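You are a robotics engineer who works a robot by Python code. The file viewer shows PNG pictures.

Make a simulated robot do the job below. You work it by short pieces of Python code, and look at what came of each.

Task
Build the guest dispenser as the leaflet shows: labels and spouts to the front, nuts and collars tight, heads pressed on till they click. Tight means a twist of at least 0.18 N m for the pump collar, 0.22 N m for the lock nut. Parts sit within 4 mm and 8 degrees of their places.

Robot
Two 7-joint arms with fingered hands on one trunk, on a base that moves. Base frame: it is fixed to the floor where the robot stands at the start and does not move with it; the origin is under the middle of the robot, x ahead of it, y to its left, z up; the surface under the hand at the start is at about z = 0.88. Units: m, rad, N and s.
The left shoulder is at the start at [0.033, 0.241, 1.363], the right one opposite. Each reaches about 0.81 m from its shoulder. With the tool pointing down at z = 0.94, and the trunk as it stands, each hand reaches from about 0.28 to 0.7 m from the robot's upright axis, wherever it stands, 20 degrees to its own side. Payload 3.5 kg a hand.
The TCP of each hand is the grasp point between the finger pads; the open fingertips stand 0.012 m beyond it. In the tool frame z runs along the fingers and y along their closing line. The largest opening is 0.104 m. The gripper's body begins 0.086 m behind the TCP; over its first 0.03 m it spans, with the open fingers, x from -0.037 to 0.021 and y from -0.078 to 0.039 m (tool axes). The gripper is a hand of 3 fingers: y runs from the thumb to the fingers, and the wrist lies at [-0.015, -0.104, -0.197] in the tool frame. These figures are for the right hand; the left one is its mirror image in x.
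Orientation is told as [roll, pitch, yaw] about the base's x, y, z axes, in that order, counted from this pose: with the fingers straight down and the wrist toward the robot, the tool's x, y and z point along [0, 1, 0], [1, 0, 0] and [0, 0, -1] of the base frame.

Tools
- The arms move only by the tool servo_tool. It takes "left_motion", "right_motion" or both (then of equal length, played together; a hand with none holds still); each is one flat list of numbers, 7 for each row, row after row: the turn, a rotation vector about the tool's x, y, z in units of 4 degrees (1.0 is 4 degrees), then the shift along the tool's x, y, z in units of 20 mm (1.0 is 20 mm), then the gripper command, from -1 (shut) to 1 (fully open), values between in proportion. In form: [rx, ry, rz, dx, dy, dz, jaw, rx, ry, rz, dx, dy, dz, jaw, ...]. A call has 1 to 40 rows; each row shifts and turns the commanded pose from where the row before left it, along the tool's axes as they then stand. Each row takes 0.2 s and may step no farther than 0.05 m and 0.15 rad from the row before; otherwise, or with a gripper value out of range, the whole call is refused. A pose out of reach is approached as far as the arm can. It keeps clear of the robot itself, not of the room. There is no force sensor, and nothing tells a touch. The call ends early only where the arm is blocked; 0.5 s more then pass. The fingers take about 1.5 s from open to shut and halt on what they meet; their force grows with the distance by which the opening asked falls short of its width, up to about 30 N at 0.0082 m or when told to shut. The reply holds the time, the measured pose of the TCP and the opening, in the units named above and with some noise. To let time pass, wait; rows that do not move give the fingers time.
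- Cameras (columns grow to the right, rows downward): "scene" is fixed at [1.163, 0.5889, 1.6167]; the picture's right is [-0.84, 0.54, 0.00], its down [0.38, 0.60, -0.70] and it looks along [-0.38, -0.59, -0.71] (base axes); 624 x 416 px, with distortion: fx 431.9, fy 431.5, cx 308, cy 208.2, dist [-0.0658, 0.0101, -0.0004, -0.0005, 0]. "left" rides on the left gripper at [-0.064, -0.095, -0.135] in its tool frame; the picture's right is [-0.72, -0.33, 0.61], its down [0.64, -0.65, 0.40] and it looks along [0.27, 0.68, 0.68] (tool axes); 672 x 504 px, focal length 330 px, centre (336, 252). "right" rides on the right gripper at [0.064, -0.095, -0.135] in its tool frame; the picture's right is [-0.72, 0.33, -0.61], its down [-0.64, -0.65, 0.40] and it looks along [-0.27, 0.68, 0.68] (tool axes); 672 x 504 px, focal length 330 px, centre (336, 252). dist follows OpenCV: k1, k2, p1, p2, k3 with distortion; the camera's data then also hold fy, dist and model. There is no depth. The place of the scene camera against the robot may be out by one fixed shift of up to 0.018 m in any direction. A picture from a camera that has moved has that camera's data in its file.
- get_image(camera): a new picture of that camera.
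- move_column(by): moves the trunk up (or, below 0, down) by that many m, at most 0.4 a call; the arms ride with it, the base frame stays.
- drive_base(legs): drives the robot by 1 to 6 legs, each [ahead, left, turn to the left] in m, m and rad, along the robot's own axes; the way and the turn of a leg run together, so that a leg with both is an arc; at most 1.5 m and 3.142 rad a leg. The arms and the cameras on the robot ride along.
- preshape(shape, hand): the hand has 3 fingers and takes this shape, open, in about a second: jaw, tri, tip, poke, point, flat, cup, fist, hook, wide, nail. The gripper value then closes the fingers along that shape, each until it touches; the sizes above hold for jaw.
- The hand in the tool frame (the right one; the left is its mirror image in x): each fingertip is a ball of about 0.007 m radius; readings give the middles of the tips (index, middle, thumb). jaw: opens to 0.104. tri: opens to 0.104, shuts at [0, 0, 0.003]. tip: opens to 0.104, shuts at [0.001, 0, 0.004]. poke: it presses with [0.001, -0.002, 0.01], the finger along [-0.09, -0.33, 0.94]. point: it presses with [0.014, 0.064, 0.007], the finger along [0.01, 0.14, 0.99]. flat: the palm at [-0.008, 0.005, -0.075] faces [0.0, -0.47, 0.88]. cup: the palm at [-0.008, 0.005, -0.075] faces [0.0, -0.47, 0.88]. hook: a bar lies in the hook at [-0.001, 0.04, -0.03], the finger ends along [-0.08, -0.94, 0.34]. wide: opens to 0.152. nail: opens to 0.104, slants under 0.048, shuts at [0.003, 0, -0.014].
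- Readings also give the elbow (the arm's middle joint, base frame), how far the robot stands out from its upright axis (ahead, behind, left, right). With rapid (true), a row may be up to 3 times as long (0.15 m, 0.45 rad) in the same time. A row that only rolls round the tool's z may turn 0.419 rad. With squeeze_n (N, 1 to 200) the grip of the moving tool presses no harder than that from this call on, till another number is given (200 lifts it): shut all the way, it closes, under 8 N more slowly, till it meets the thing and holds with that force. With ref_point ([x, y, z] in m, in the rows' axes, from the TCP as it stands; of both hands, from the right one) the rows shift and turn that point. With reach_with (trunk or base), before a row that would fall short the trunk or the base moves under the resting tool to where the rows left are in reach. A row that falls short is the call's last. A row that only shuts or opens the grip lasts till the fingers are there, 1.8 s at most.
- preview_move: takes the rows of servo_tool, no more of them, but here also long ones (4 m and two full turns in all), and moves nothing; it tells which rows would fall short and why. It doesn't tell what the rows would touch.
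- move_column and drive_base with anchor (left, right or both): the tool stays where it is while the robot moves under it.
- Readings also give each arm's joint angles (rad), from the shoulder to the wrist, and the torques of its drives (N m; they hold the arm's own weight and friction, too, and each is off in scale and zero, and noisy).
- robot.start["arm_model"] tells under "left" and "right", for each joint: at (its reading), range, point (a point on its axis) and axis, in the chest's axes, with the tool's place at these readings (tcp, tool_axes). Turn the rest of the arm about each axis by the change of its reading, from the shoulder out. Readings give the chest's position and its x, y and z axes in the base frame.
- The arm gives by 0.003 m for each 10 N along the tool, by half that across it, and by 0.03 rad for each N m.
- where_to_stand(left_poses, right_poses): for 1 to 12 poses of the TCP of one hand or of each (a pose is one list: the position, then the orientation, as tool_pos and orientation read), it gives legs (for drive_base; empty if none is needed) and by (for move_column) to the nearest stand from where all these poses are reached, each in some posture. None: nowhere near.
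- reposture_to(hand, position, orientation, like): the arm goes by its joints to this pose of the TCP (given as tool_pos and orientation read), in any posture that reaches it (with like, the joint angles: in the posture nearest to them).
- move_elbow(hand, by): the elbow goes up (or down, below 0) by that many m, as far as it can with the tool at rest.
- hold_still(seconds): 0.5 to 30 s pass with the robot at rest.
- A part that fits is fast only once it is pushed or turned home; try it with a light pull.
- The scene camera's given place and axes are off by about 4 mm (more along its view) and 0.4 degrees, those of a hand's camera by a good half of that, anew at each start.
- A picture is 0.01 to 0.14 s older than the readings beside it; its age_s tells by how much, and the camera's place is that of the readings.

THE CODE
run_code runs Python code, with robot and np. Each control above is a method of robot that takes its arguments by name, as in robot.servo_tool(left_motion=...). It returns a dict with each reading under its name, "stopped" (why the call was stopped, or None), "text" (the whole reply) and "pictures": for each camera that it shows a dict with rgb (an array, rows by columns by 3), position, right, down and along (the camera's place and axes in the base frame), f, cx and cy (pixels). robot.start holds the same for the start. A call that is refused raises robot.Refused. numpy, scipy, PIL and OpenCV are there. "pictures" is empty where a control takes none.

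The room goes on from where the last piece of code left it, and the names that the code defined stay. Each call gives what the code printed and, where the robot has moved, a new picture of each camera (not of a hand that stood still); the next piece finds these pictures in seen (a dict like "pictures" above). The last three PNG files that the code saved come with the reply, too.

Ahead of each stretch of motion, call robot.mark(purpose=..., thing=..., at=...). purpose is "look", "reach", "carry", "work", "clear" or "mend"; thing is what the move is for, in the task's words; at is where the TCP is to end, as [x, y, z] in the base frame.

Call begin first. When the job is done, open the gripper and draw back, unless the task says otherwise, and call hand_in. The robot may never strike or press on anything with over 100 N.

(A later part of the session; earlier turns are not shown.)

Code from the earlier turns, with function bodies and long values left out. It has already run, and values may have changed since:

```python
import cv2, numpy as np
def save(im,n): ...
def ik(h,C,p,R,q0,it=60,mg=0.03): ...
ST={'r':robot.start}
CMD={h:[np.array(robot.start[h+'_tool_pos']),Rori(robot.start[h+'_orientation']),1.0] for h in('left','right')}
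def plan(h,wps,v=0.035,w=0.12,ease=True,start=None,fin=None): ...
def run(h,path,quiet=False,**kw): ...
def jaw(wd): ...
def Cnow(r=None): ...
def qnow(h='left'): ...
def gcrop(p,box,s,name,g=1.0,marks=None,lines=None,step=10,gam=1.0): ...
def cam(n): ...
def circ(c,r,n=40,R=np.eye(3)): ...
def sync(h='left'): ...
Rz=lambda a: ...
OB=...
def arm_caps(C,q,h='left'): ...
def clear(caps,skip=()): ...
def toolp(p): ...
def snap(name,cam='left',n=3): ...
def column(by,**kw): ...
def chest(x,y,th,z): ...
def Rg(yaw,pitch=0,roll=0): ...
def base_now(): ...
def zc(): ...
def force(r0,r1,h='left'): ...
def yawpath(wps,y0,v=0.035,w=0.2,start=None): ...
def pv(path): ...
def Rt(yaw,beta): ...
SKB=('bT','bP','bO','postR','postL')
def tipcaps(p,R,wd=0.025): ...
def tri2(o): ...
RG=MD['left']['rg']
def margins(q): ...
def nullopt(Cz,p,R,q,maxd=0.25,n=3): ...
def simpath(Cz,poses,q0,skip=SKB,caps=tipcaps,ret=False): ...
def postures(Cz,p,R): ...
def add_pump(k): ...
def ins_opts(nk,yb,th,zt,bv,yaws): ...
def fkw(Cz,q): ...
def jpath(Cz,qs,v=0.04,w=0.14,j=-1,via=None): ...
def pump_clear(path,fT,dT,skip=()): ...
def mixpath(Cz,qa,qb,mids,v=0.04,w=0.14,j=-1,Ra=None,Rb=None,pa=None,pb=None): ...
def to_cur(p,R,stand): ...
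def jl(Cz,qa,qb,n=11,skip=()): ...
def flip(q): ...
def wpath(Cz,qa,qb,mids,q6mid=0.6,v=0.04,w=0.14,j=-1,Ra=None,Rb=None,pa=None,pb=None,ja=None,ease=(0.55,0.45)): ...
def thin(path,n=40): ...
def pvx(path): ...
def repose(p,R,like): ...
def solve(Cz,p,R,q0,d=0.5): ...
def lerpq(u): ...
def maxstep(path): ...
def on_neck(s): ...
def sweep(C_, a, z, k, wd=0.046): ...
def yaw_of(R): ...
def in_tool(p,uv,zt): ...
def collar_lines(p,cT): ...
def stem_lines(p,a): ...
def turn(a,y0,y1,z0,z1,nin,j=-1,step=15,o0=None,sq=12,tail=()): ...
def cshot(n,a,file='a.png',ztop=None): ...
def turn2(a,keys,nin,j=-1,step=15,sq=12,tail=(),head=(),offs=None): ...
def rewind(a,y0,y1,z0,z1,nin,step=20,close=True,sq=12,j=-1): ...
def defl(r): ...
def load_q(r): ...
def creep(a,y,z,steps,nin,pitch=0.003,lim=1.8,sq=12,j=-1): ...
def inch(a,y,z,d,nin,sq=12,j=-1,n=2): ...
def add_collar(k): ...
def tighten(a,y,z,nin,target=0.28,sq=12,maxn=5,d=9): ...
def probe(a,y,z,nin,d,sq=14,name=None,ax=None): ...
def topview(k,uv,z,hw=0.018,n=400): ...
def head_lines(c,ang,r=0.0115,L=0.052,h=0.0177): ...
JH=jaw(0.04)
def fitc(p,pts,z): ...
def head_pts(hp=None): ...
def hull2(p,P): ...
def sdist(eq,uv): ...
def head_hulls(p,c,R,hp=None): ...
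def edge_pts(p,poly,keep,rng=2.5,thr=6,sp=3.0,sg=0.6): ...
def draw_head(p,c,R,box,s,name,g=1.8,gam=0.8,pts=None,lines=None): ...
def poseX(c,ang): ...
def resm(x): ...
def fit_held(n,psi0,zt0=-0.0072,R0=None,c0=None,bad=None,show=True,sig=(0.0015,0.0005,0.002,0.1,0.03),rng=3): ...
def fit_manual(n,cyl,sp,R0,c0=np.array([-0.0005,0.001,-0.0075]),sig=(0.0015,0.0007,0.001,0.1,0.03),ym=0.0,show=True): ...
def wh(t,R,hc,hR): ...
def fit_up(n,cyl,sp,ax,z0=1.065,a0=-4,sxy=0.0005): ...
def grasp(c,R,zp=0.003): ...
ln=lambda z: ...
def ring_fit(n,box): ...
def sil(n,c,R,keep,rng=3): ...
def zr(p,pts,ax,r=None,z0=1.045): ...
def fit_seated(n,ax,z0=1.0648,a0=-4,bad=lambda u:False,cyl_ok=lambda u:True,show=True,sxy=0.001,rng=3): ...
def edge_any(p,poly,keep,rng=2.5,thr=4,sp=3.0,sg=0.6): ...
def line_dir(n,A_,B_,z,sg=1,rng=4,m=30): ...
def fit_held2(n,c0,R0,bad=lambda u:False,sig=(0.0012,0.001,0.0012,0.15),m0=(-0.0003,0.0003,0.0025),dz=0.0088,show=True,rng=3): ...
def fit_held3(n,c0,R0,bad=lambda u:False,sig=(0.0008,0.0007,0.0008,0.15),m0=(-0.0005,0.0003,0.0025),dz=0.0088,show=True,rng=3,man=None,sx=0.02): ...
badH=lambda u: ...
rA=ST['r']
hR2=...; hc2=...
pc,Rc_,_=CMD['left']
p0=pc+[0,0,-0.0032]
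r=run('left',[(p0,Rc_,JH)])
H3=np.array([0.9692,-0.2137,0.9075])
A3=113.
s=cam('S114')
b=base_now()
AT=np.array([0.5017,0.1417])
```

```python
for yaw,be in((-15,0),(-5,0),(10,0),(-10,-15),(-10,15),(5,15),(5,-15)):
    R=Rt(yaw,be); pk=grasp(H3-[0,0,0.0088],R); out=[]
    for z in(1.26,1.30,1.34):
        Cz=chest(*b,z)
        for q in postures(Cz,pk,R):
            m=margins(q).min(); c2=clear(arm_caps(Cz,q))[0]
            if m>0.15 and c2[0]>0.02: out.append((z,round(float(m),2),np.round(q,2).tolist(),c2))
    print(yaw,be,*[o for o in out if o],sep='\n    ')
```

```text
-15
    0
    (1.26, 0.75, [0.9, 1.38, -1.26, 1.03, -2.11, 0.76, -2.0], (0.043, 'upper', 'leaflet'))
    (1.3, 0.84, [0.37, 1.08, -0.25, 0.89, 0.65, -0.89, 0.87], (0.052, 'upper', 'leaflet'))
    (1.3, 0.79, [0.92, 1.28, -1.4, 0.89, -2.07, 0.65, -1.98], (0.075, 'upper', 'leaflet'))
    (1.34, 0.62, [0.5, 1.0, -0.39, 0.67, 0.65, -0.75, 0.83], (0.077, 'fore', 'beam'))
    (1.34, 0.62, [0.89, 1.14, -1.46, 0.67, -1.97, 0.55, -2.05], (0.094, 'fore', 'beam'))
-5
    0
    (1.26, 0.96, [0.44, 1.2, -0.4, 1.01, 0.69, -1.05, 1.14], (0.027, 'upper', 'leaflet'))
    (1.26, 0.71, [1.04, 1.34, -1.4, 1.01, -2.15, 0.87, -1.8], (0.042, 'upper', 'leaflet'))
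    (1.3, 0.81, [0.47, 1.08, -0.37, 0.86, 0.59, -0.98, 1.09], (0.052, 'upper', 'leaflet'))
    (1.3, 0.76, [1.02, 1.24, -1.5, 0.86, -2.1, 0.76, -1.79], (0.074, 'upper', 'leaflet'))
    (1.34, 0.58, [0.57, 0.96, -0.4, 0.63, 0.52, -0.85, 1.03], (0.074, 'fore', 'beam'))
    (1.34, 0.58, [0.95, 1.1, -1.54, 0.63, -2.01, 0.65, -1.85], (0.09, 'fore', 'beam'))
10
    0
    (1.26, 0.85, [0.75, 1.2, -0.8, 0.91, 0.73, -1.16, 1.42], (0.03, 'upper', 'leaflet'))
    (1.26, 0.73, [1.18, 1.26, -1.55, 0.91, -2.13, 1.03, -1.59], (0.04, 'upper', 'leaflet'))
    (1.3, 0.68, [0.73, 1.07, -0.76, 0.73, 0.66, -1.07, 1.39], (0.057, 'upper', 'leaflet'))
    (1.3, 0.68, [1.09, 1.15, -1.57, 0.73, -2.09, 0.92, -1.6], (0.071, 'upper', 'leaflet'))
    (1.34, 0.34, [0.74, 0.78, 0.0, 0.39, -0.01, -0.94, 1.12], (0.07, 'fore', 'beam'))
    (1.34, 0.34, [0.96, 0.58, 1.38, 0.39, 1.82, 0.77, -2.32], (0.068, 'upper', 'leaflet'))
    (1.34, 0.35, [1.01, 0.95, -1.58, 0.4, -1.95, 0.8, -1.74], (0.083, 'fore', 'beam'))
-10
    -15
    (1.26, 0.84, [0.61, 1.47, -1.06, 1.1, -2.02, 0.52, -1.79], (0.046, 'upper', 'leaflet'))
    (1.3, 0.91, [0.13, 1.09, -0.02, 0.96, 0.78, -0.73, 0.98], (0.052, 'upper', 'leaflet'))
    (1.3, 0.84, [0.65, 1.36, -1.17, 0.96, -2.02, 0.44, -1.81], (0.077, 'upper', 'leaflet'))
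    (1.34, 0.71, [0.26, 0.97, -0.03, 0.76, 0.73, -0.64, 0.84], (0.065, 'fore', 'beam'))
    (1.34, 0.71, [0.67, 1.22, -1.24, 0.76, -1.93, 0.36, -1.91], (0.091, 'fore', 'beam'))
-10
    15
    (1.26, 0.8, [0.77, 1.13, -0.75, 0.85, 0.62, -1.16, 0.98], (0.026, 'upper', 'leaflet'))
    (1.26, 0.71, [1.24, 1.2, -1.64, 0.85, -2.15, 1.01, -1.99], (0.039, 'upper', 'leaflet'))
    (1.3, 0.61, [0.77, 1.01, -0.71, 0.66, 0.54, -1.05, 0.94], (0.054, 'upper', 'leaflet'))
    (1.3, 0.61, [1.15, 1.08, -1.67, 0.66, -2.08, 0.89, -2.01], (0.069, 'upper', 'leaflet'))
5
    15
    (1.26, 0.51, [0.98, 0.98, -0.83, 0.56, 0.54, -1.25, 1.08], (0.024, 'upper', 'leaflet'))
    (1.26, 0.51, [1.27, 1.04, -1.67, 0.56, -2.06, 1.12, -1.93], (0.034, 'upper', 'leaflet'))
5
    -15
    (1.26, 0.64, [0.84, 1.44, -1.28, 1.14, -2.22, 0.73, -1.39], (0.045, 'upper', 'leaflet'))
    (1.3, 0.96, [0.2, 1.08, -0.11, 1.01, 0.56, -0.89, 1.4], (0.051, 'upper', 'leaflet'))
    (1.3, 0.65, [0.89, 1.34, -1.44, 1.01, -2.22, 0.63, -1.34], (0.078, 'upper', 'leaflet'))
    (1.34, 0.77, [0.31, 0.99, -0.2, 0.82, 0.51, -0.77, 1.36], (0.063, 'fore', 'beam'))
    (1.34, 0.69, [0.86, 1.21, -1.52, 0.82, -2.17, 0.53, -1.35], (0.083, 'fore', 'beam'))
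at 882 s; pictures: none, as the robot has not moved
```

```python
print(RG.round(2).tolist())
Y3=-367; Z3=1.32; R3=Rg(np.radians(Y3)); pk3=grasp(H3-[0,0,0.0088],R3); hov3=pk3+[0,0,0.05]; up=1.56-Z3
pc,Rc_,_=CMD['left']; Cz=chest(*b,1.56); SK3=SKB+('pO','cO','nO','hO')
go=plan('left',[(pc+[0.012,0.003,0.03],Rc_,JH),(pc+[0.07,-0.01,0.07],Rt(-298,22),JH),((0.76,0.06,1.18),Rt(-330,10),JH),(hov3+[0,0,up],R3,JH)],v=0.042)
o=simpath(Cz,go,qnow(),SK3); print('go',len(go),o,pv(go))
zs=np.linspace(1.56,Z3,8); o2=simpath([chest(*b,z) for z in zs],[(hov3+[0,0,z-Z3],R3,JH) for z in zs],o[-1],SKB); print('col',o2)
o3=simpath(chest(*b,Z3),plan('left',[(pk3,R3,JH)],v=0.01,start=(hov3,R3,JH)),o2[-1],SKB); print('down',o3)
for yt in(-124,):
    Rp=Rg(np.radians(yt)); pl=grasp(np.r_[AT,1.056],Rp)
    for z in (1.50,1.56):
        Cz_=chest(*b,z); print(z,[(np.round(q,2).tolist(),round(float(margins(q).min()),2),clear(arm_caps(Cz_,q))[0]) for q in postures(Cz_,pl,Rp)])
    print(clear(tipcaps(pl,Rp,0.04),('pT','cT','nT','bT'))[:2])
st=(pk3+[0,0,up],R3,-1); qs=simpath(Cz,[st],o[-1])[-1]
for yt,mids in((-124,[((0.80,0.0,1.15),-300),((0.62,0.16,1.13),-200)]),(-484,[((0.80,0.0,1.15),-400),((0.62,0.14,1.13),-450)]),(-484,[((0.80,-0.05,1.15),-440),((0.62,0.12,1.13),-480)])):
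    pth=yawpath([(m[0],m[1],-1) for m in mids]+[(np.r_[AT,1.078],yt,-1)],Y3,v=0.035,w=0.13,start=st)
    print(yt,len(pth),simpath(Cz,pth,qs,SKB+('pT','cT','nT')))
```

```text
[[-1.15, 2.97], [-0.4, 2.57], [-2.57, 2.57], [0.03, 2.4], [-2.86, 2.86], [-2.01, 2.01], [-3.0, 3.0]]
go 19 ((0.15, 4, 5), 'step 0.29', (0.038, 'th', 'hP', 0), array([ 1.08,  1.21, -1.53,  0.8 , -2.06,  0.81, -1.91])) every row is in reach
col ((0.74, 5, 6), 'step 0.03', (0.099, 'upper', 'leaflet', 7), array([ 1.03,  1.31, -1.44,  0.95, -2.12,  0.82, -1.84]))
down ((0.72, 4, 5), 'step 0.04', (0.088, 'upper', 'leaflet', 5), array([ 0.96,  1.19, -1.49,  0.77, -2.08,  0.69, -1.84]))
1.5 [([-1.0, -0.28, 1.03, 2.16, 1.35, -1.54, -1.83], 0.12, (0.103, 'wrist', 'hP')), ([-1.0, -0.28, 1.03, 2.16, -1.8, 1.54, 1.31], 0.12, (0.103, 'wrist', 'hP')), ([-0.31, 1.61, -1.7, 2.16, 1.48, 0.83, -1.02], 0.24, (0.103, 'wrist', 'hP')), ([-0.31, 1.61, -1.7, 2.16, -1.67, -0.83, 2.12], 0.24, (0.103, 'wrist', 'hP'))]
1.56 [([-0.95, -0.22, 0.9, 1.97, 1.29, -1.4, -1.92], 0.19, (0.103, 'wrist', 'hP')), ([-0.95, -0.22, 0.9, 1.97, -1.86, 1.4, 1.23], 0.19, (0.103, 'wrist', 'hP')), ([-0.24, 1.44, -1.68, 1.97, -1.64, -0.77, 2.17], 0.43, (0.103, 'wrist', 'hP')), ([-0.29, 1.44, -1.63, 1.97, 1.5, 0.77, -0.97], 0.43, (0.103, 'wrist', 'hP'))]
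[(0.03, 'th', 'hP'), (0.039, 'th', 'pP')]
-124 34 ((0.37, 4, 32), 'step 0.28', (0.047, 'th', 'hP', 33), array([-0.26,  1.5 , -1.68,  2.03,  1.5 ,  0.78, -0.99]))
-484 21 ('fail 13/21', array([ 1.35,  2.45, -2.54,  2.  , -2.83, -0.18, -2.51]))
-484 22 ('fail 18/22', array([ 1.06,  2.06, -2.54,  2.02, -2.83, -0.38, -2.97]))
at 882 s; pictures: scene
```

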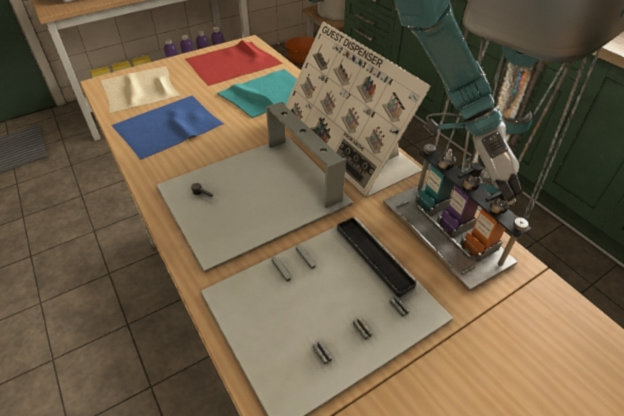

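```python
Y3=-7; R3=Rg(np.radians(Y3)); SK3=SKB+('pO','cO','nO','hO')
lift=plan('left',[(pc+[0.012,0.003,0.03],Rc_,JH),(pc+[0.085,-0.01,0.085],Rt(-290,22),JH)],v=0.035)
o=simpath(Cz,lift,qnow(),SK3); print('lift',len(lift),o,pv(lift)); qa=o[-1]
T3=hov3+[0,0,up]
Q=[q for q in postures(Cz,T3,R3) if q[5]<0]; print([np.round(q,2) for q in Q])
for qb in Q+[solve(Cz,T3,R3,np.array([0.9,1.2,-1.4,0.8,1.05,-0.8,1.25]),d=0.01)]:
    w=[]
    for u in np.linspace(0,1,21):
        q=qa+(qb-qa)*u; p_,R_=fkw(Cz,q); w.append((clear(tipcaps(p_,R_,0.04)+arm_caps(Cz,q)+[('tip',p_,p_,0.035)],SKB)[0],np.round(p_,2).tolist(),round(-R_[2,2],2)))
    print(np.round(qb,2),min(w)); print('   ',[x[1:] for x in w[::4]])
    zs=np.linspace(1.56,Z3,8); o2=simpath([chest(*b,z) for z in zs],[(hov3+[0,0,z-Z3],R3,JH) for z in zs],qb,SKB); print('   col',o2)
    o3=simpath(chest(*b,Z3),plan('left',[(pk3,R3,JH)],v=0.01,start=(hov3,R3,JH)),o2[-1],SKB); print('   down',o3)
    st=(pk3+[0,0,up],R3,-1)
    for mids in([((0.80,-0.03,1.15),-40),((0.62,0.11,1.13),-85)],[((0.80,-0.03,1.15),-30),((0.62,0.11,1.13),-60)]):
        pth=yawpath([(m[0],m[1],-1) for m in mids]+[(np.r_[AT,1.078],-124,-1)],Y3,v=0.035,w=0.13,start=st)
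        print('   carry',len(pth),simpath(Cz,pth,qb,SKB+('pT','cT','nT')))
```

```text
lift 5 ((0.23, 4, 3), 'step 0.10', (0.033, 'th', 'hP', 0), array([-0.13,  1.76, -1.65,  2.16, -2.2 ,  0.68,  0.09])) every row is in reach
[array([ 0.59,  1.08, -0.49,  0.8 ,  0.62, -1.  ,  1.02])]
[ 0.59  1.08 -0.49  0.8   0.62 -1.    1.02] ((0.0, 'tip', 'beam'), [0.69, -0.04, 1.05], np.float64(0.74))
    [([0.6, 0.29, 1.14], np.float64(0.93)), ([0.64, 0.08, 1.05], np.float64(0.89)), ([0.75, -0.15, 1.08], np.float64(0.56)), ([0.91, -0.26, 1.19], np.float64(0.41)), ([1.0, -0.23, 1.23], np.float64(0.72)), ([0.97, -0.21, 1.19], np.float64(1.0))]
   col ((0.75, 4, 0), 'step 0.06', (0.072, 'upper', 'leaflet', 7), array([ 0.4 ,  1.09, -0.21,  0.95,  0.56, -1.06,  1.01]))
   down ((0.72, 4, 5), 'step 0.09', (0.07, 'upper', 'leaflet', 5), array([ 0.54,  1.08, -0.55,  0.77,  0.67, -0.87,  1.09]))
   carry 20 ((0.23, 7, 11), 'step 0.36', (0.047, 'th', 'hP', 19), array([-0.26,  1.5 , -1.68,  2.03, -1.64, -0.78,  2.15]))
   carry 24 ((0.19, 4, 12), 'step 0.35', (0.047, 'th', 'hP', 23), array([-0.26,  1.5 , -1.68,  2.03, -1.64, -0.78,  2.15]))
[ 0.99  1.2  -1.36  0.8   1.01 -0.84  1.21] ((-0.012, 'tip', 'legL'), [0.72, 0.0, 1.04], np.float64(0.82))
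    [([0.6, 0.29, 1.14], np.float64(0.93)), ([0.64, 0.14, 1.06], np.float64(0.95)), ([0.75, -0.04, 1.05], np.float64(0.76)), ([0.89, -0.15, 1.1], np.float64(0.64)), ([0.98, -0.19, 1.16], np.float64(0.82)), ([0.97, -0.21, 1.19], np.float64(1.0))]
   col ((0.75, 4, 0), 'step 0.25', (0.071, 'upper', 'leaflet', 7), array([ 0.4 ,  1.08, -0.19,  0.95,  0.55, -1.06,  1.  ]))
   down ((0.72, 4, 5), 'step 0.12', (0.07, 'upper', 'leaflet', 3), array([ 0.54,  1.08, -0.56,  0.77,  0.67, -0.86,  1.1 ]))
   carry 20 ((0.23, 7, 11), 'step 0.30', (0.047, 'th', 'hP', 19), array([-0.27,  1.5 , -1.68,  2.03, -1.64, -0.78,  2.15]))
   carry 24 ((0.19, 4, 12), 'step 0.29', (0.047, 'th', 'hP', 23), array([-0.27,  1.5 , -1.67,  2.03, -1.64, -0.78,  2.15]))
at 882 s; pictures: scene
```

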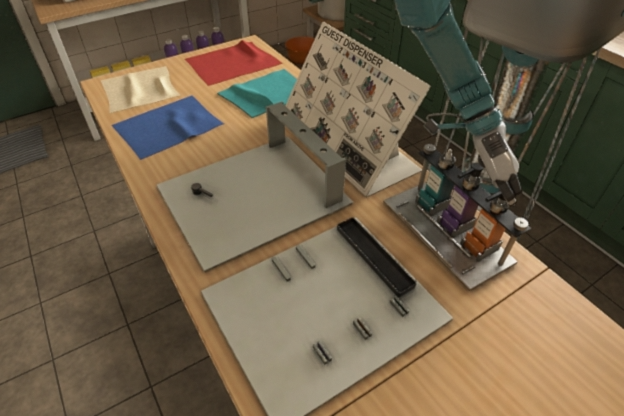

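```python
def qtrack(Cz,poses,q):
    out=[]
    for p,R,j in poses:
        q,ok=ik('left',Cz,p,R,q,30); q=nullopt(Cz,p,R,q); out.append(q)
    return np.array(out)
Y3=-360; R3=Rg(np.radians(Y3)); pk3=grasp(H3-[0,0,0.0088],R3); hov3=pk3+[0,0,0.05]
go=plan('left',[(pc+[0.012,0.003,0.03],Rc_,JH),(pc+[0.07,-0.01,0.07],Rt(-298,22),JH),((0.76,0.06,1.18),Rt(-328,10),JH),(hov3+[0,0,up],R3,JH)],v=0.042)
o=simpath(Cz,go,qnow(),SK3); print('go',len(go),o,pv(go))
st=(pk3+[0,0,up],R3,-1)
for mids in([((0.80,0.0,1.15),-290),((0.64,0.15,1.13),-190)],[((0.80,0.0,1.15),-260),((0.64,0.15,1.13),-170)]):
    pth=yawpath([(m[0],m[1],-1) for m in mids]+[(np.r_[AT,1.078],-117,-1)],Y3,v=0.035,w=0.125,start=st)
    Q=qtrack(Cz,pth,o[-1]); print(len(pth),simpath(Cz,pth,o[-1],SKB+('pT','cT','nT'))); print(np.round(Q[::3],2))
    print(pvx(go+[st]+pth))
```

```text
go 19 ((0.15, 4, 5), 'step 0.29', (0.038, 'th', 'hP', 0), array([ 1.11,  1.16, -1.57,  0.75, -2.07,  0.88, -1.8 ])) every row is in reach
35 ((0.36, 4, 34), 'step 0.26', (0.046, 'th', 'hP', 34), array([-0.3 ,  1.47, -1.68,  2.04,  1.57,  0.87, -0.97]))
[[ 1.01  1.1  -1.59  0.7  -2.07  0.82 -1.66]
 [ 0.91  1.35 -1.53  1.24 -2.2   1.17 -1.07]
 [ 0.73  1.48 -1.4   1.5  -2.1   1.37 -0.66]
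 [ 0.41  1.56 -1.15  1.64 -1.9   1.44 -0.31]
 [ 0.11  1.64 -0.97  1.7  -1.65  1.35 -0.03]
 [ 0.11  1.73 -1.14  1.74 -1.38  1.17  0.15]
 [ 0.11  1.78 -1.32  1.76 -1.09  0.97  0.22]
 [ 0.07  1.81 -1.45  1.77 -0.72  0.79  0.18]
 [-0.03  1.81 -1.52  1.82 -0.25  0.64  0.03]
 [-0.13  1.77 -1.59  1.9   0.38  0.56 -0.3 ]
 [-0.21  1.66 -1.65  1.97  1.04  0.63 -0.71]
 [-0.29  1.5  -1.67  2.03  1.52  0.83 -0.95]]
every row is in reach
35 ((0.36, 4, 34), 'step 0.26', (0.046, 'th', 'hP', 34), array([-0.3 ,  1.47, -1.67,  2.04,  1.57,  0.87, -0.97]))
[[ 1.01  1.06 -1.58  0.6  -2.04  0.81 -1.73]
 [ 1.    1.22 -1.59  0.97 -2.13  1.13 -1.21]
 [ 1.    1.29 -1.6   1.14 -2.04  1.35 -0.85]
 [ 1.    1.36 -1.64  1.25 -1.86  1.48 -0.53]
 [ 0.91  1.44 -1.58  1.34 -1.66  1.52 -0.23]
 [ 0.47  1.55 -1.22  1.43 -1.44  1.47  0.03]
 [ 0.12  1.68 -1.11  1.52 -1.09  1.23  0.19]
 [ 0.09  1.78 -1.35  1.6  -0.72  0.98  0.19]
 [ 0.01  1.81 -1.51  1.69 -0.26  0.78  0.05]
 [-0.08  1.8  -1.61  1.81  0.29  0.66 -0.2 ]
 [-0.2   1.7  -1.65  1.94  0.95  0.66 -0.6 ]
 [-0.29  1.51 -1.67  2.03  1.51  0.83 -0.94]]
every row is in reach
at 882 s; pictures: scene
```

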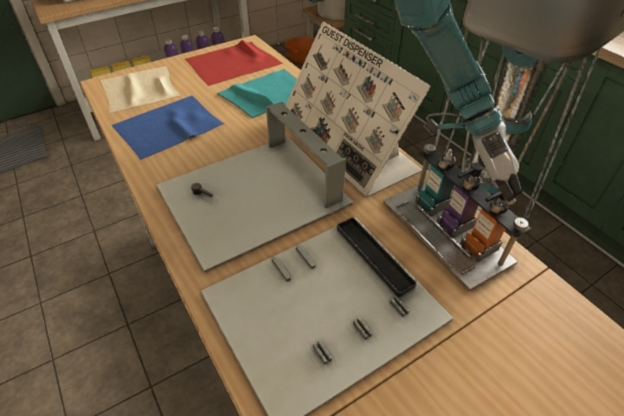

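```python
go=plan('left',[(pc+[0.007,0.0,0.03],Rc_,JH),(pc+[0.07,-0.01,0.075],Rt(-298,22),JH),((0.76,0.06,1.18),Rt(-328,10),JH),(hov3+[0,0,zc()-Z3],R3,JH)],v=0.042)
print(pv(go),maxstep(go),[np.round(x[0]-pc,3) for x in go[:3]])
robot.mark(purpose='reach',thing='head',at=[float(x) for x in pk3])
r=run('left',go,squeeze_n=12)
if not r['stopped']:
    column(Z3-zc()); sync()
    snap('L289'); snap('S115','scene'); print(clear(arm_caps(Cnow(),qnow()))[:2])
    x=fit_seated('L289',H3,z0=0.9075,a0=113,sxy=0.003,rng=4)
```

```text
every row is in reach (np.float64(0.04677939632126148), np.float64(0.08008784695225804)) [array([0.004, 0.   , 0.023]), array([ 0.029, -0.002,  0.053]), array([ 0.068, -0.009,  0.074])]
t 886.0 stop: None | left [ 0.9675 -0.2146  1.1946] [ 0.    -0.002 -0.002] w 0.0393 | err mm [-1.7 -0.6  2.3] mrad [-0. -2. -2.]
   q [0.693, 1.124, -0.733, 0.798, -2.442, 1.033, -1.932] tau [8.09, 10.33, 3.62, 0.96, -0.51, -0.27, 0.11] el [0.6879, 0.0054, 1.4608] chest [0.1705, 0.0616, 1.562]
t 889.6 stop: None | left [ 0.9683 -0.2141  0.9513] [-0.002 -0.004 -0.001] w 0.0393 | err mm [-0.9 -0.1  1. ] mrad [-2. -4. -1.]
   q [0.775, 1.251, -0.979, 0.929, -2.297, 0.986, -1.806] tau [7.11, 9.58, 4.33, -0.43, -0.44, -0.17, 0.08] el [0.7046, 0.0128, 1.2386] chest [0.1733, 0.0406, 1.3175]
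   chest axes [[0.1506, -0.9871, -0.0552], [0.9886, 0.1508, 0.0], [0.0083, -0.0546, 0.9985]] right [-0.1151, -0.4486, 1.1502]
[(0.088, 'upper', 'leaflet'), (0.121, 'fore', 'beam')]
L289 top [ 0.9694 -0.2147  0.9065] spout 113.0
at 890 s; pictures: scene, right, left, a.png
```

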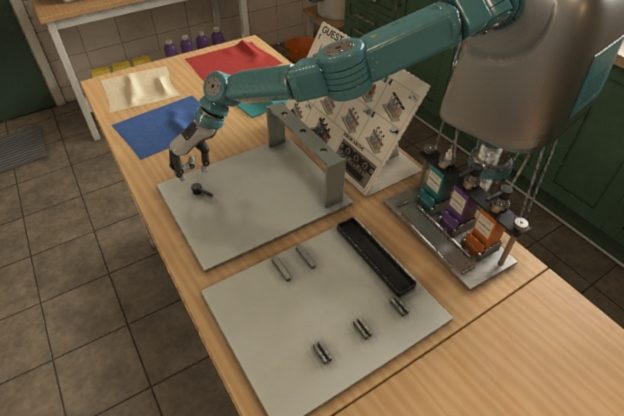

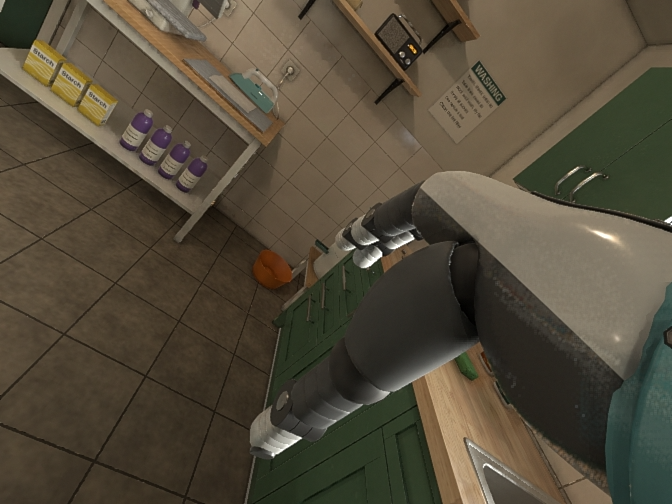

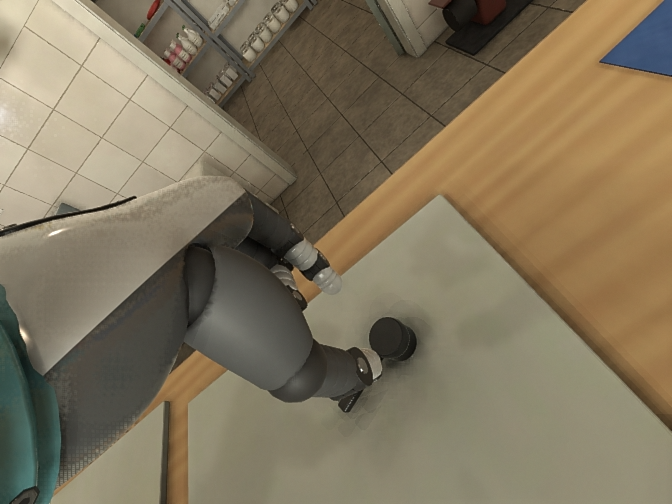

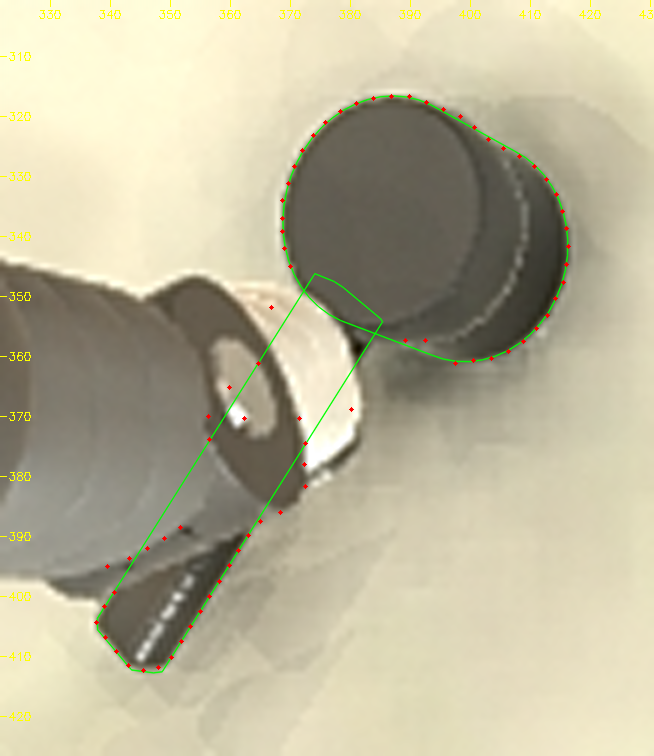

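```python
H3=np.array([0.9691,-0.2149,0.9075]); pk3=grasp(H3-[0,0,0.0088],R3)
path=plan('left',[(pk3,R3,jaw(0.037))],v=0.014)
print(pv(path),pk3)
r=run('left',path)
snap('L290'); x=fit_seated('L290',H3,z0=0.9075,a0=113,sxy=0.001,bad=lambda u:u[1]>340 or (u[1]<298 and u[0]<342)); t,R=toolp(cam('L290')); print(R.T@(x[:3]-[0,0,0.0088]-t), r['left_fingertips'])
```

```text
every row is in reach [ 0.9691 -0.2152  0.9017]
t 891.1 stop: None | left [ 0.9693 -0.2142  0.902 ] [ 0.001  0.003 -0.003] w 0.0383 | err mm [0.2 1.  0.3] mrad [ 1.  3. -3.]
   q [0.77, 1.114, -0.997, 0.707, -2.307, 0.867, -1.855] tau [7.88, 10.05, 3.18, -0.38, -0.43, -0.01, 0.07] el [0.689, -0.0131, 1.2135] chest [0.1733, 0.0403, 1.3174]
L290 top [ 0.9687 -0.2141  0.9083] spout 112.6
[ 0.0004 -0.0006  0.0025] [[0.0005, 0.0253, 0.0047], [0.009, -0.0028, -0.0478], [-0.0006, -0.0273, 0.0032]]
at 891 s; pictures: scene, left, a.png
```

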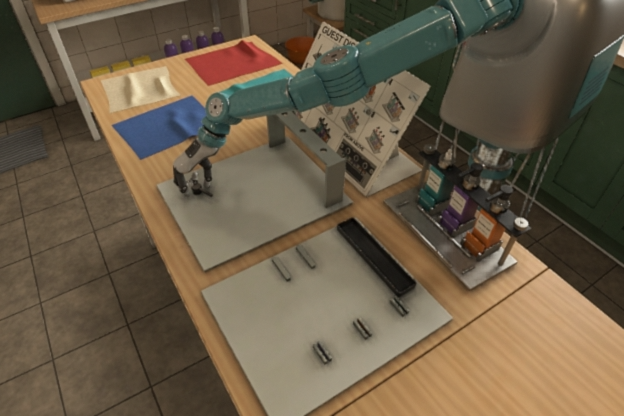

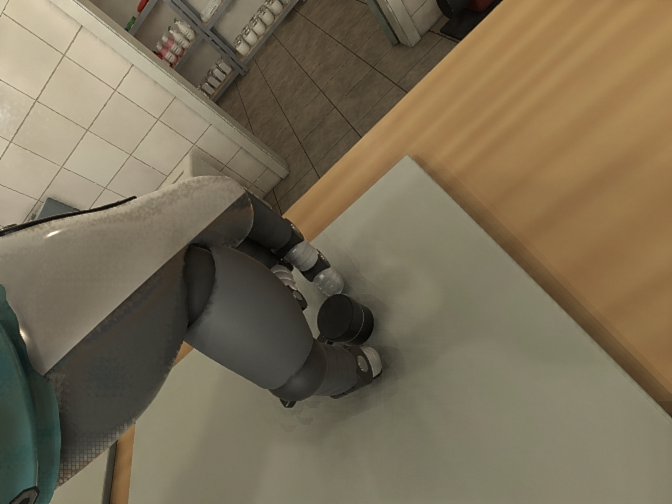

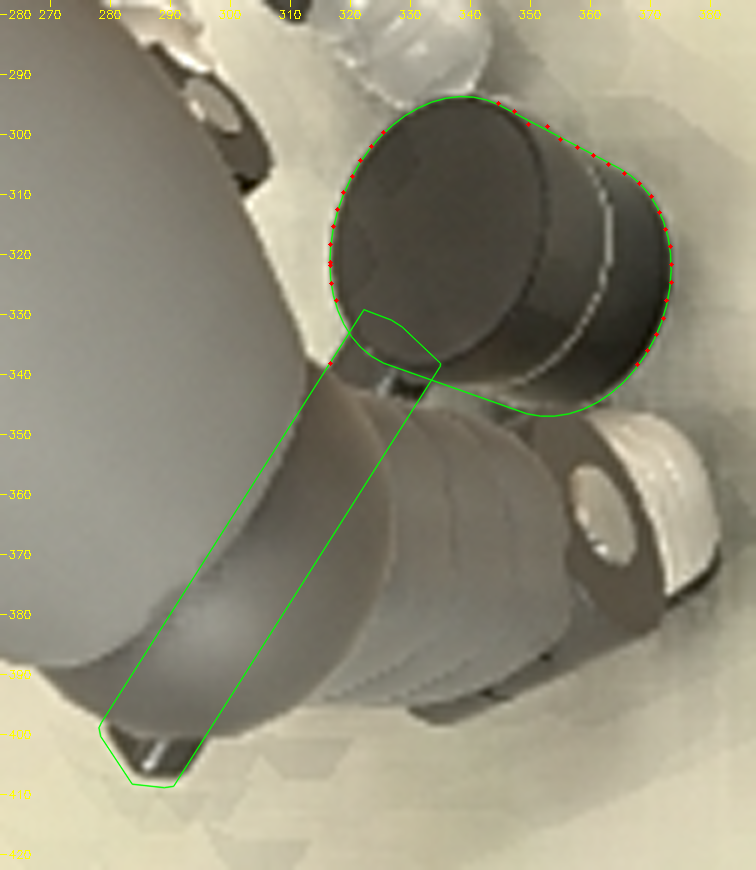

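```python
r=run('left',[(CMD['left'][0],CMD['left'][1],-1)],squeeze_n=12)
snap('L291'); print(r['left_fingertips'])
if 0.017<r['left_grip_width']<0.024:
    robot.mark(purpose='carry',thing='head',at=[0.5017,0.1417,1.056])
    column(1.56-zc()); sync(); snap('L292'); snap('S116','scene'); print(ST['r']['left_fingertips'])
    save(np.hstack([gcrop(cam(n),(260,275,390,425),5,None,g=1.5,gam=.9) for n in('L291','L292')]),'a.png')
```

```text
t 892.7 stop: None | left [ 0.9694 -0.2142  0.902 ] [ 0.001  0.001 -0.003] w 0.0211 | err mm [0.3 1.  0.3] mrad [ 1.  1. -3.]
   q [0.77, 1.114, -0.997, 0.709, -2.309, 0.866, -1.85] tau [8.12, 9.63, 3.48, -0.2, -0.38, -0.13, 0.08] el [0.6885, -0.0123, 1.2083] chest [0.1733, 0.0405, 1.3174]
[[-0.0016, 0.0145, 0.0044], [0.0083, -0.0023, -0.0523], [0.0002, -0.0168, 0.0018]]
t 896.3 stop: None | left [ 0.969  -0.2155  1.1442] [ 0.001  0.001 -0.003] w 0.018 | err mm [-0.1 -0.3 -0.1] mrad [ 1.  1. -3.]
   q [0.878, 1.025, -1.206, 0.52, -2.194, 0.808, -1.915] tau [9.78, 8.4, 2.59, -0.37, -0.38, -0.06, 0.11] el [0.6746, -0.031, 1.4563] chest [0.1707, 0.0597, 1.5613]
   chest axes [[0.1508, -0.9886, -0.0021], [0.9886, 0.1508, -0.0001], [0.0004, -0.0021, 1.0]] right [-0.115, -0.4475, 1.3926]
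[[0.0002, 0.015, 0.0049], [0.0081, -0.0019, -0.0589], [-0.001, -0.0176, 0.0034]]
at 896 s; pictures: scene, right, left, a.png
```

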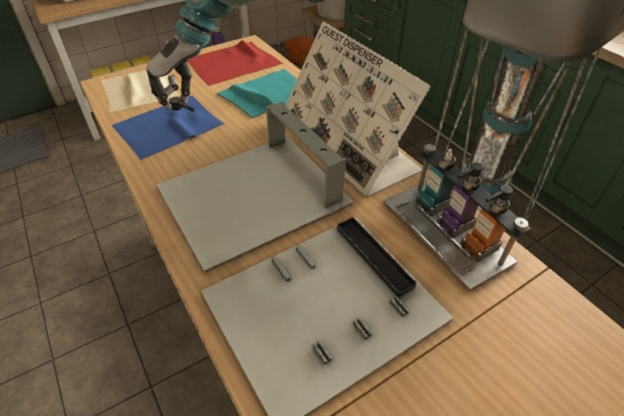

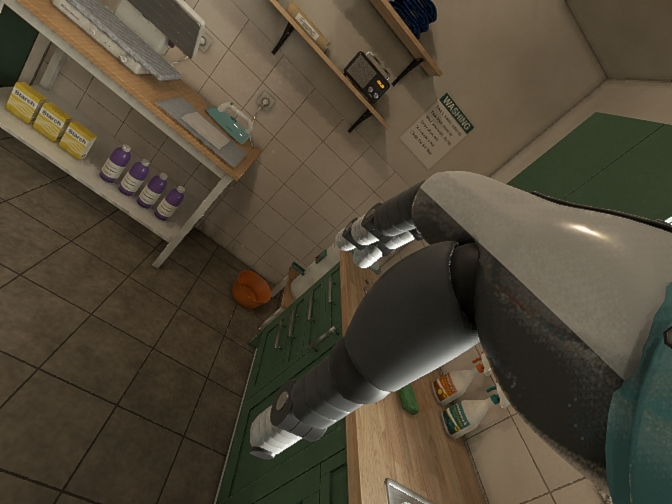

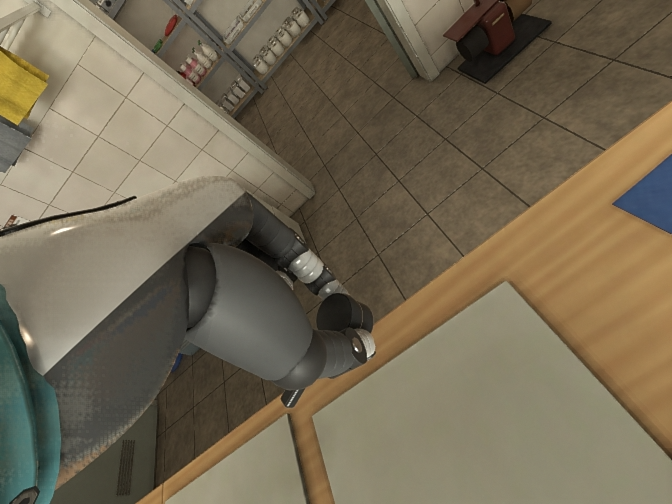

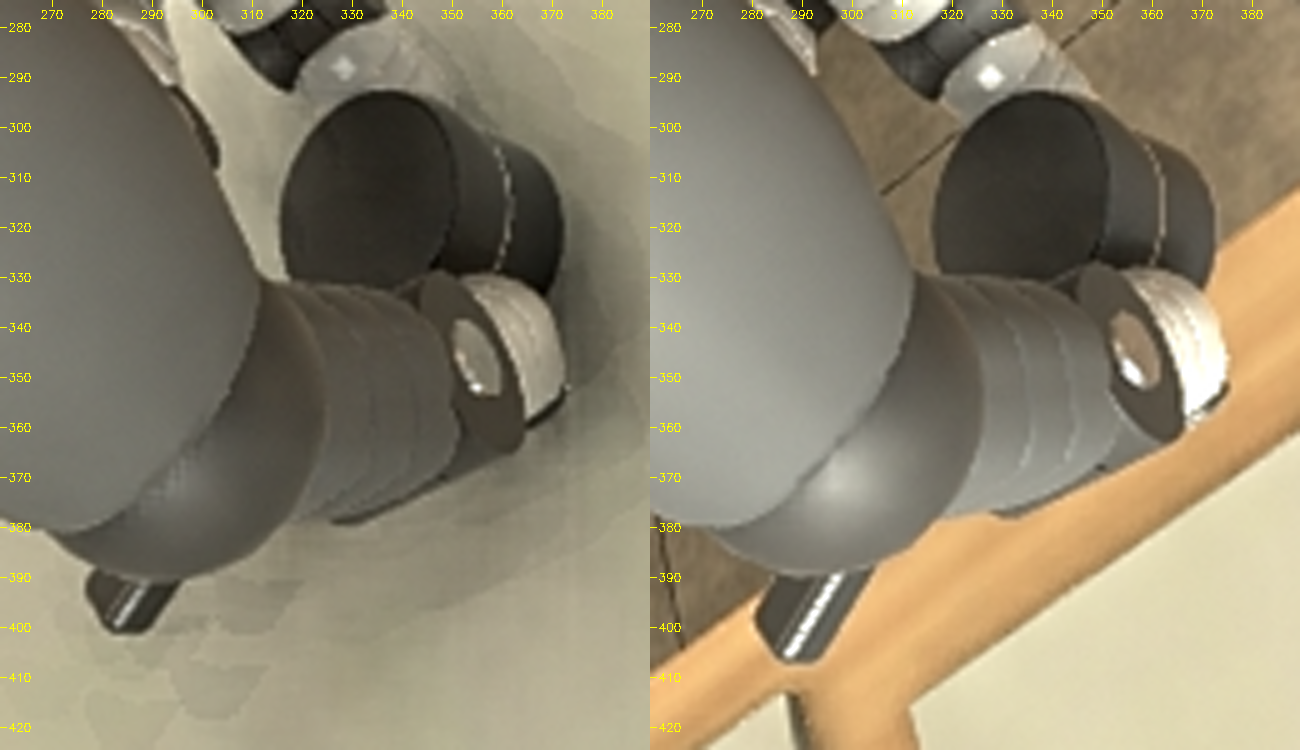

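```python
p=cam('L290'); t,R=toolp(p); hc=R.T@(x[:3]+[0,0,0.0005]-t); hR=R.T@Rz(x[3])
bad3=lambda u:(328<u[1]<391) or (u[1]<299 and u[0]<333)
hc,hR=fit_held3('L292',hc,hR,bad=bad3,m0=(-0.0003,-0.0003,0.0025),sig=(0.0008,0.001,0.0008,0.1))
t,R=toolp(cam('L292')); s=cam('S116'); draw_head(s,t+R@hc,R@hR,(155,85,205,120),16,'c.png',g=1.5,gam=1)
psi=np.degrees(np.arctan2(hR[0,0],hR[1,0])); YT=-4.3-psi; print(psi,YT)
RT=Rg(np.radians(YT)); hm=hc-hR[:,2]*0.0088; tp=np.r_[AT,1.0745]-RT@hm
path=yawpath([((0.80,0.0,1.15),-285,-1),((0.64,0.15,1.13),-185,-1),(tp+[0.008,0,0.022],YT-4,-1),(tp,YT,-1)],-360,v=0.035,w=0.125)
print(len(path),maxstep(path),pv(path),simpath(Cnow(),path,qnow(),SKB+('pT','cT','nT')))
print([(np.round(x_[0],3).tolist(),round(yaw_of(x_[1]))) for x_ in path[-8:]])
```

```text
in tool: mid [0.3 0.2 2.2] up [ 0.017 -0.002 -1.   ] sd [0.3  0.43 0.45] [1.1 1.  0.9] off -0.46
head top [ 0.9699 -0.2147  1.1511] bottom [ 0.9699 -0.215   1.1314] up [-0.0016  0.0154  0.9999] spout 109.2
109.29269052463616 -113.59269052463615
36 (np.float64(0.029755867985371165), np.float64(0.12786797741550424)) every row is in reach ((0.33, 4, 33), 'step 0.25', (0.045, 'th', 'hP', 35), array([-0.33,  1.44, -1.68,  2.02,  1.59,  0.93, -0.95]))
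[([0.589, 0.147, 1.123], -158), ([0.575, 0.146, 1.121], -150), ([0.56, 0.145, 1.118], -143), ([0.546, 0.144, 1.115], -136), ([0.533, 0.143, 1.11], -129), ([0.519, 0.142, 1.104], -123), ([0.507, 0.142, 1.094], -116), ([0.501, 0.142, 1.077], -114)]
at 896 s; pictures: scene, a.png, c.png
```

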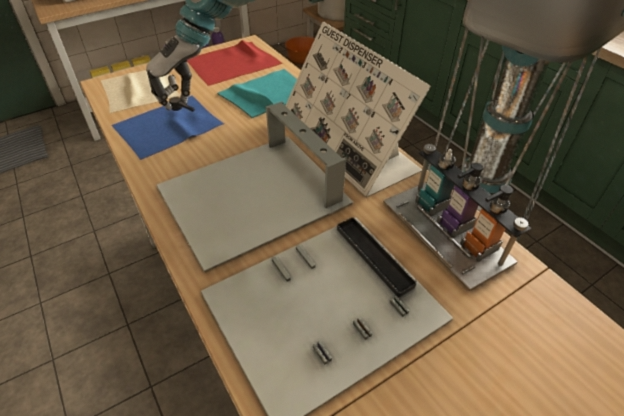

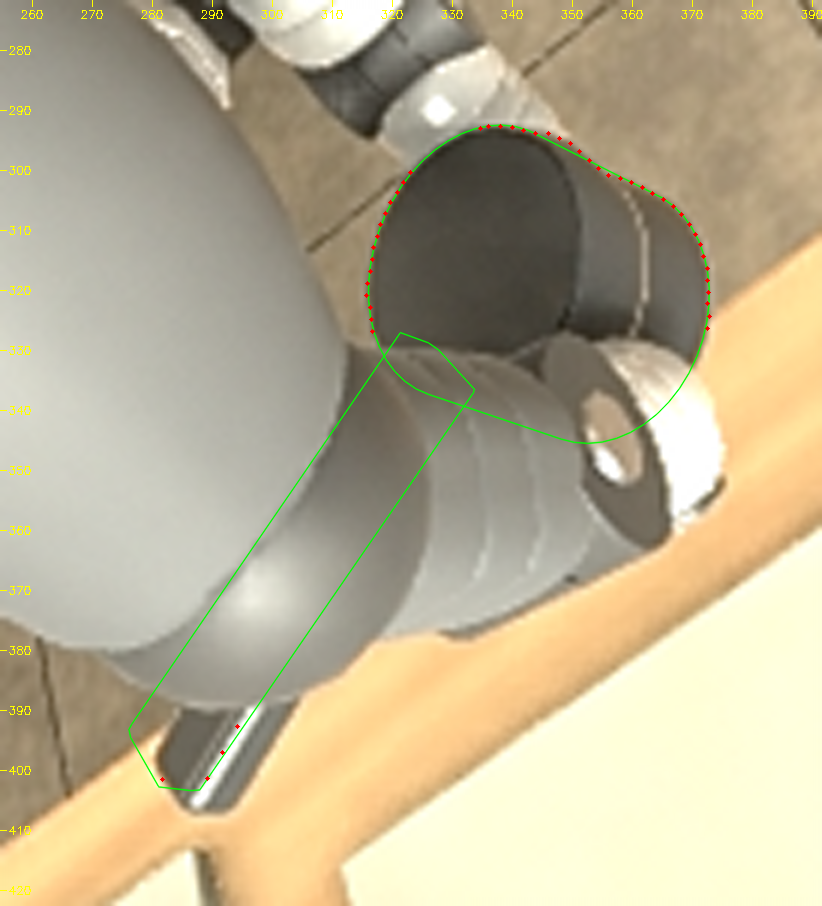

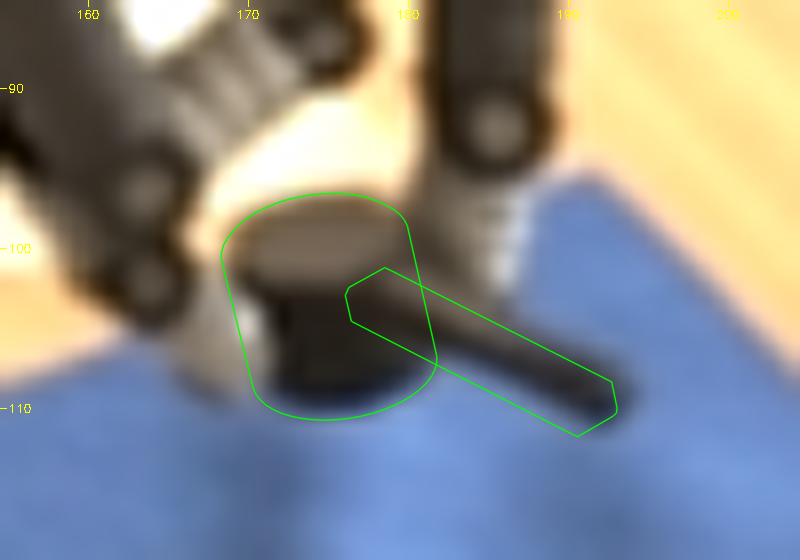

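```python
cyl=[(316,320),(317.3,310),(321,302.5),(328,295.7),(337,292.6),(345,294),(352,298),(360,302),(367,306),(371.5,313),(372.8,321),(372.3,327),(316.8,326)]
sp=[(280.6,398),(284.5,391),(282.5,402),(286,406),(290,407.4),(294,406.3),(299.5,397.5),(304,389.5)]
hc,hR=fit_held3('L292',hc,hR,man=[cyl,sp],m0=(-0.0003,-0.0003,0.0025),sig=(0.0008,0.001,0.0008,0.1))
psi=np.degrees(np.arctan2(hR[0,0],hR[1,0])); YT=-4.5-psi; print(psi,YT)
RT=Rg(np.radians(YT)); hm=hc-hR[:,2]*0.0088; tp=np.r_[AT,1.0745]-RT@hm
path=yawpath([((0.80,0.0,1.15),-285,-1),((0.64,0.15,1.13),-185,-1),(tp+[0.008,0,0.022],YT-4,-1),(tp,YT,-1)],-360,v=0.035,w=0.125)
tx=pv(path); print(len(path),maxstep(path),tx)
if tx.startswith('every') and 108<psi<120:
    r=run('left',path); snap('L293'); snap('S117','scene'); print(r['left_fingertips'])
    p=cam('L293'); t,R=toolp(p); draw_head(p,t+R@hc,R@hR,(265,275,435,420),6,'b.png',g=1.5,gam=.9,lines=[circ(np.r_[AT,1.029],.0172),circ(np.r_[AT,1.054],.0022),circ(np.r_[AT,1.0443],.0047)])
```

```text
in tool: mid [0.4 0.2 2.3] up [ 0.054 -0.004 -0.999] sd [0.3  0.48 0.54] [1.1 1.  0.8] off 0.14
head top [ 0.97   -0.2144  1.1511] bottom [ 0.9701 -0.2154  1.1313] up [-0.0035  0.0524  0.9986] spout 112.7
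112.77108188152259 -117.27108188152259
36 (np.float64(0.029322387992125956), np.float64(0.1259465614890387)) every row is in reach
t 903.9 stop: None | left [0.5001 0.1408 1.0793] [-0.005  0.003 -2.042] w 0.0182 | err mm [-1.4 -1.3  2.5] mrad [5. 3. 5.]
   q [0.421, 1.403, -2.482, 2.032, 1.63, 1.007, -0.963] tau [-2.06, 7.6, -1.84, 1.93, -0.32, 0.5, 0.12] el [0.7015, 0.1151, 1.4886] chest [0.1705, 0.0599, 1.5611]
[[0.0002, 0.015, 0.0049], [0.0081, -0.0019, -0.0589], [-0.0004, -0.017, 0.0029]]
at 904 s; pictures: scene, left, a.png, b.png
```

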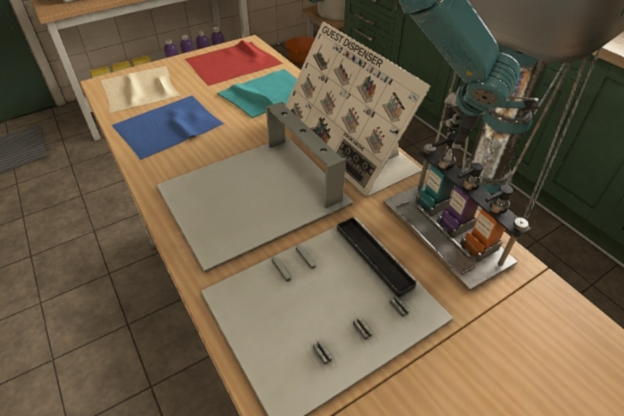

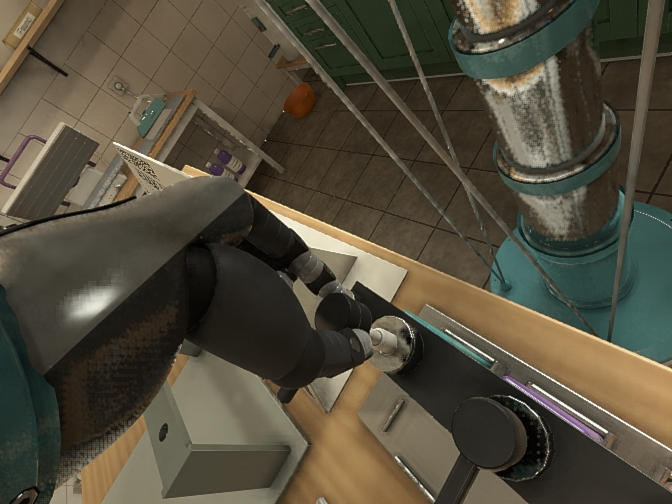

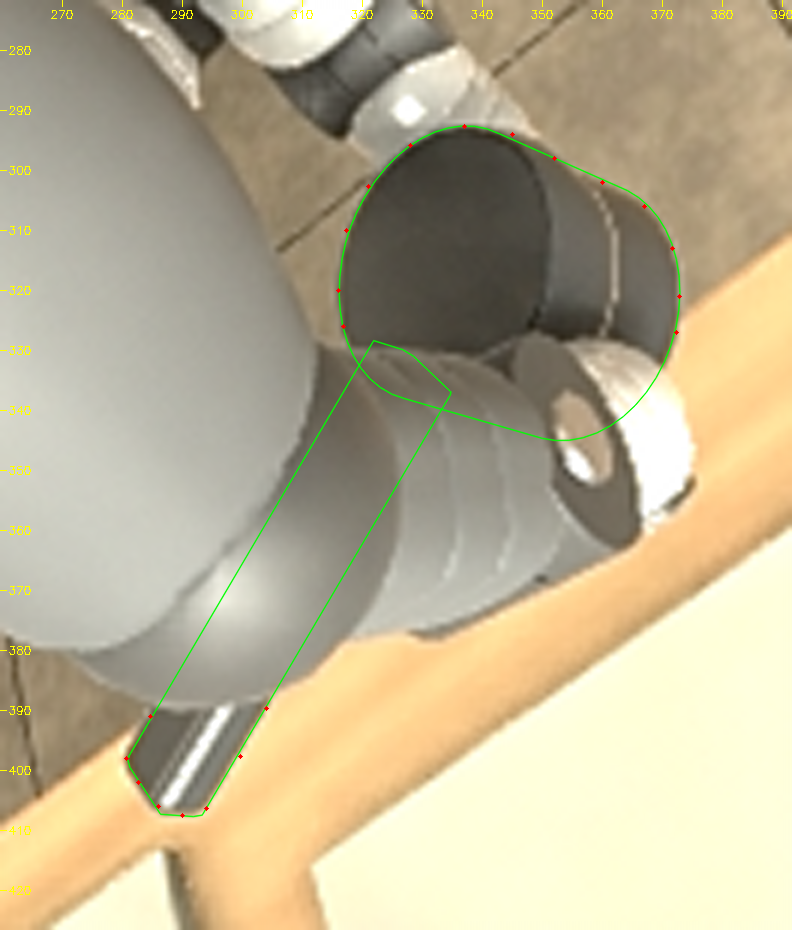

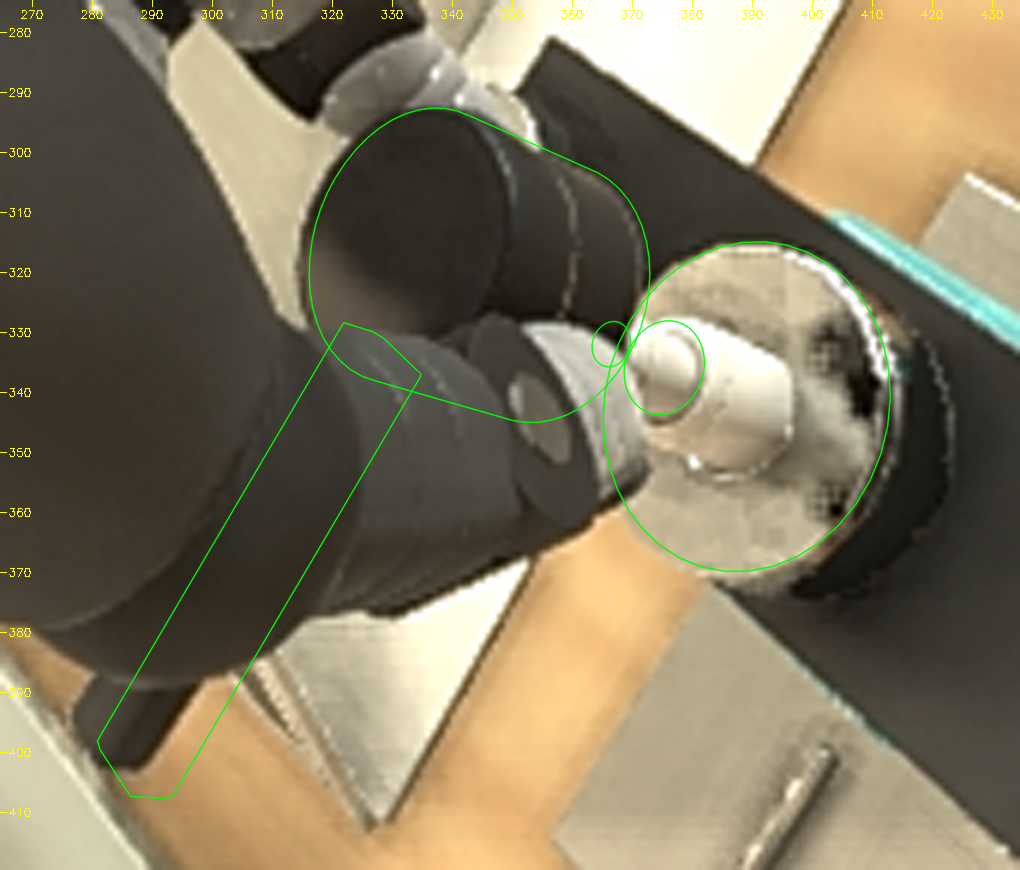

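```python
p=cam('L293'); t,R=toolp(p)
cyl=[(314.5,320),(315.7,310),(319.5,302),(326.5,295.5),(335.5,292.5),(344,294),(351,298),(359,302),(366,306.3),(370.5,313),(371.6,321),(371,326),(315.4,326)]
sp=[(276.7,394),(280,388.3),(278.5,398),(282,401.7),(286,403),(289.7,401.7),(294,395),(297.5,389.5)]
hc,hR=fit_held3('L293',hc,hR,man=[cyl,sp],m0=(0.0008,0.0,0.002),sig=(0.0008,0.001,0.0008,0.1))
col=[(374.5,323),(380,318.5),(388,316),(396,316.3),(403,320),(409,327),(412,336),(411.5,347),(408,357),(402,365.5),(394,371.5),(386,372.6),(378,369.5),(371,363)]
print(fitc(p,col,1.029))
gcrop(p,(355,305,430,382),12,'b.png',g=1.0,step=5,lines=[circ(np.r_[fitc(p,col,1.029)[0][:2],1.029],.0172),circ(np.r_[fitc(p,col,1.029)[0][:2],1.0443],.0047)])
s=cam('S117'); draw_head(s,t+R@hc,R@hR,(425,120,475,175),14,'c.png',g=1.6,gam=.9,lines=stem_lines(s,AT));
```

```text
in tool: mid [0.8 0.5 1.7] up [ 0.048 -0.003 -0.999] sd [0.29 0.5  0.55] [1.1 1.  0.8] off -0.04
head top [0.5011 0.1399 1.0864] bottom [0.5002 0.1403 1.0666] up [ 0.0469 -0.0222  0.9987] spout -7.5
(array([0.5026, 0.142 , 0.0173]), np.float64(0.36))
at 904 s; pictures: a.png, b.png, c.png
```

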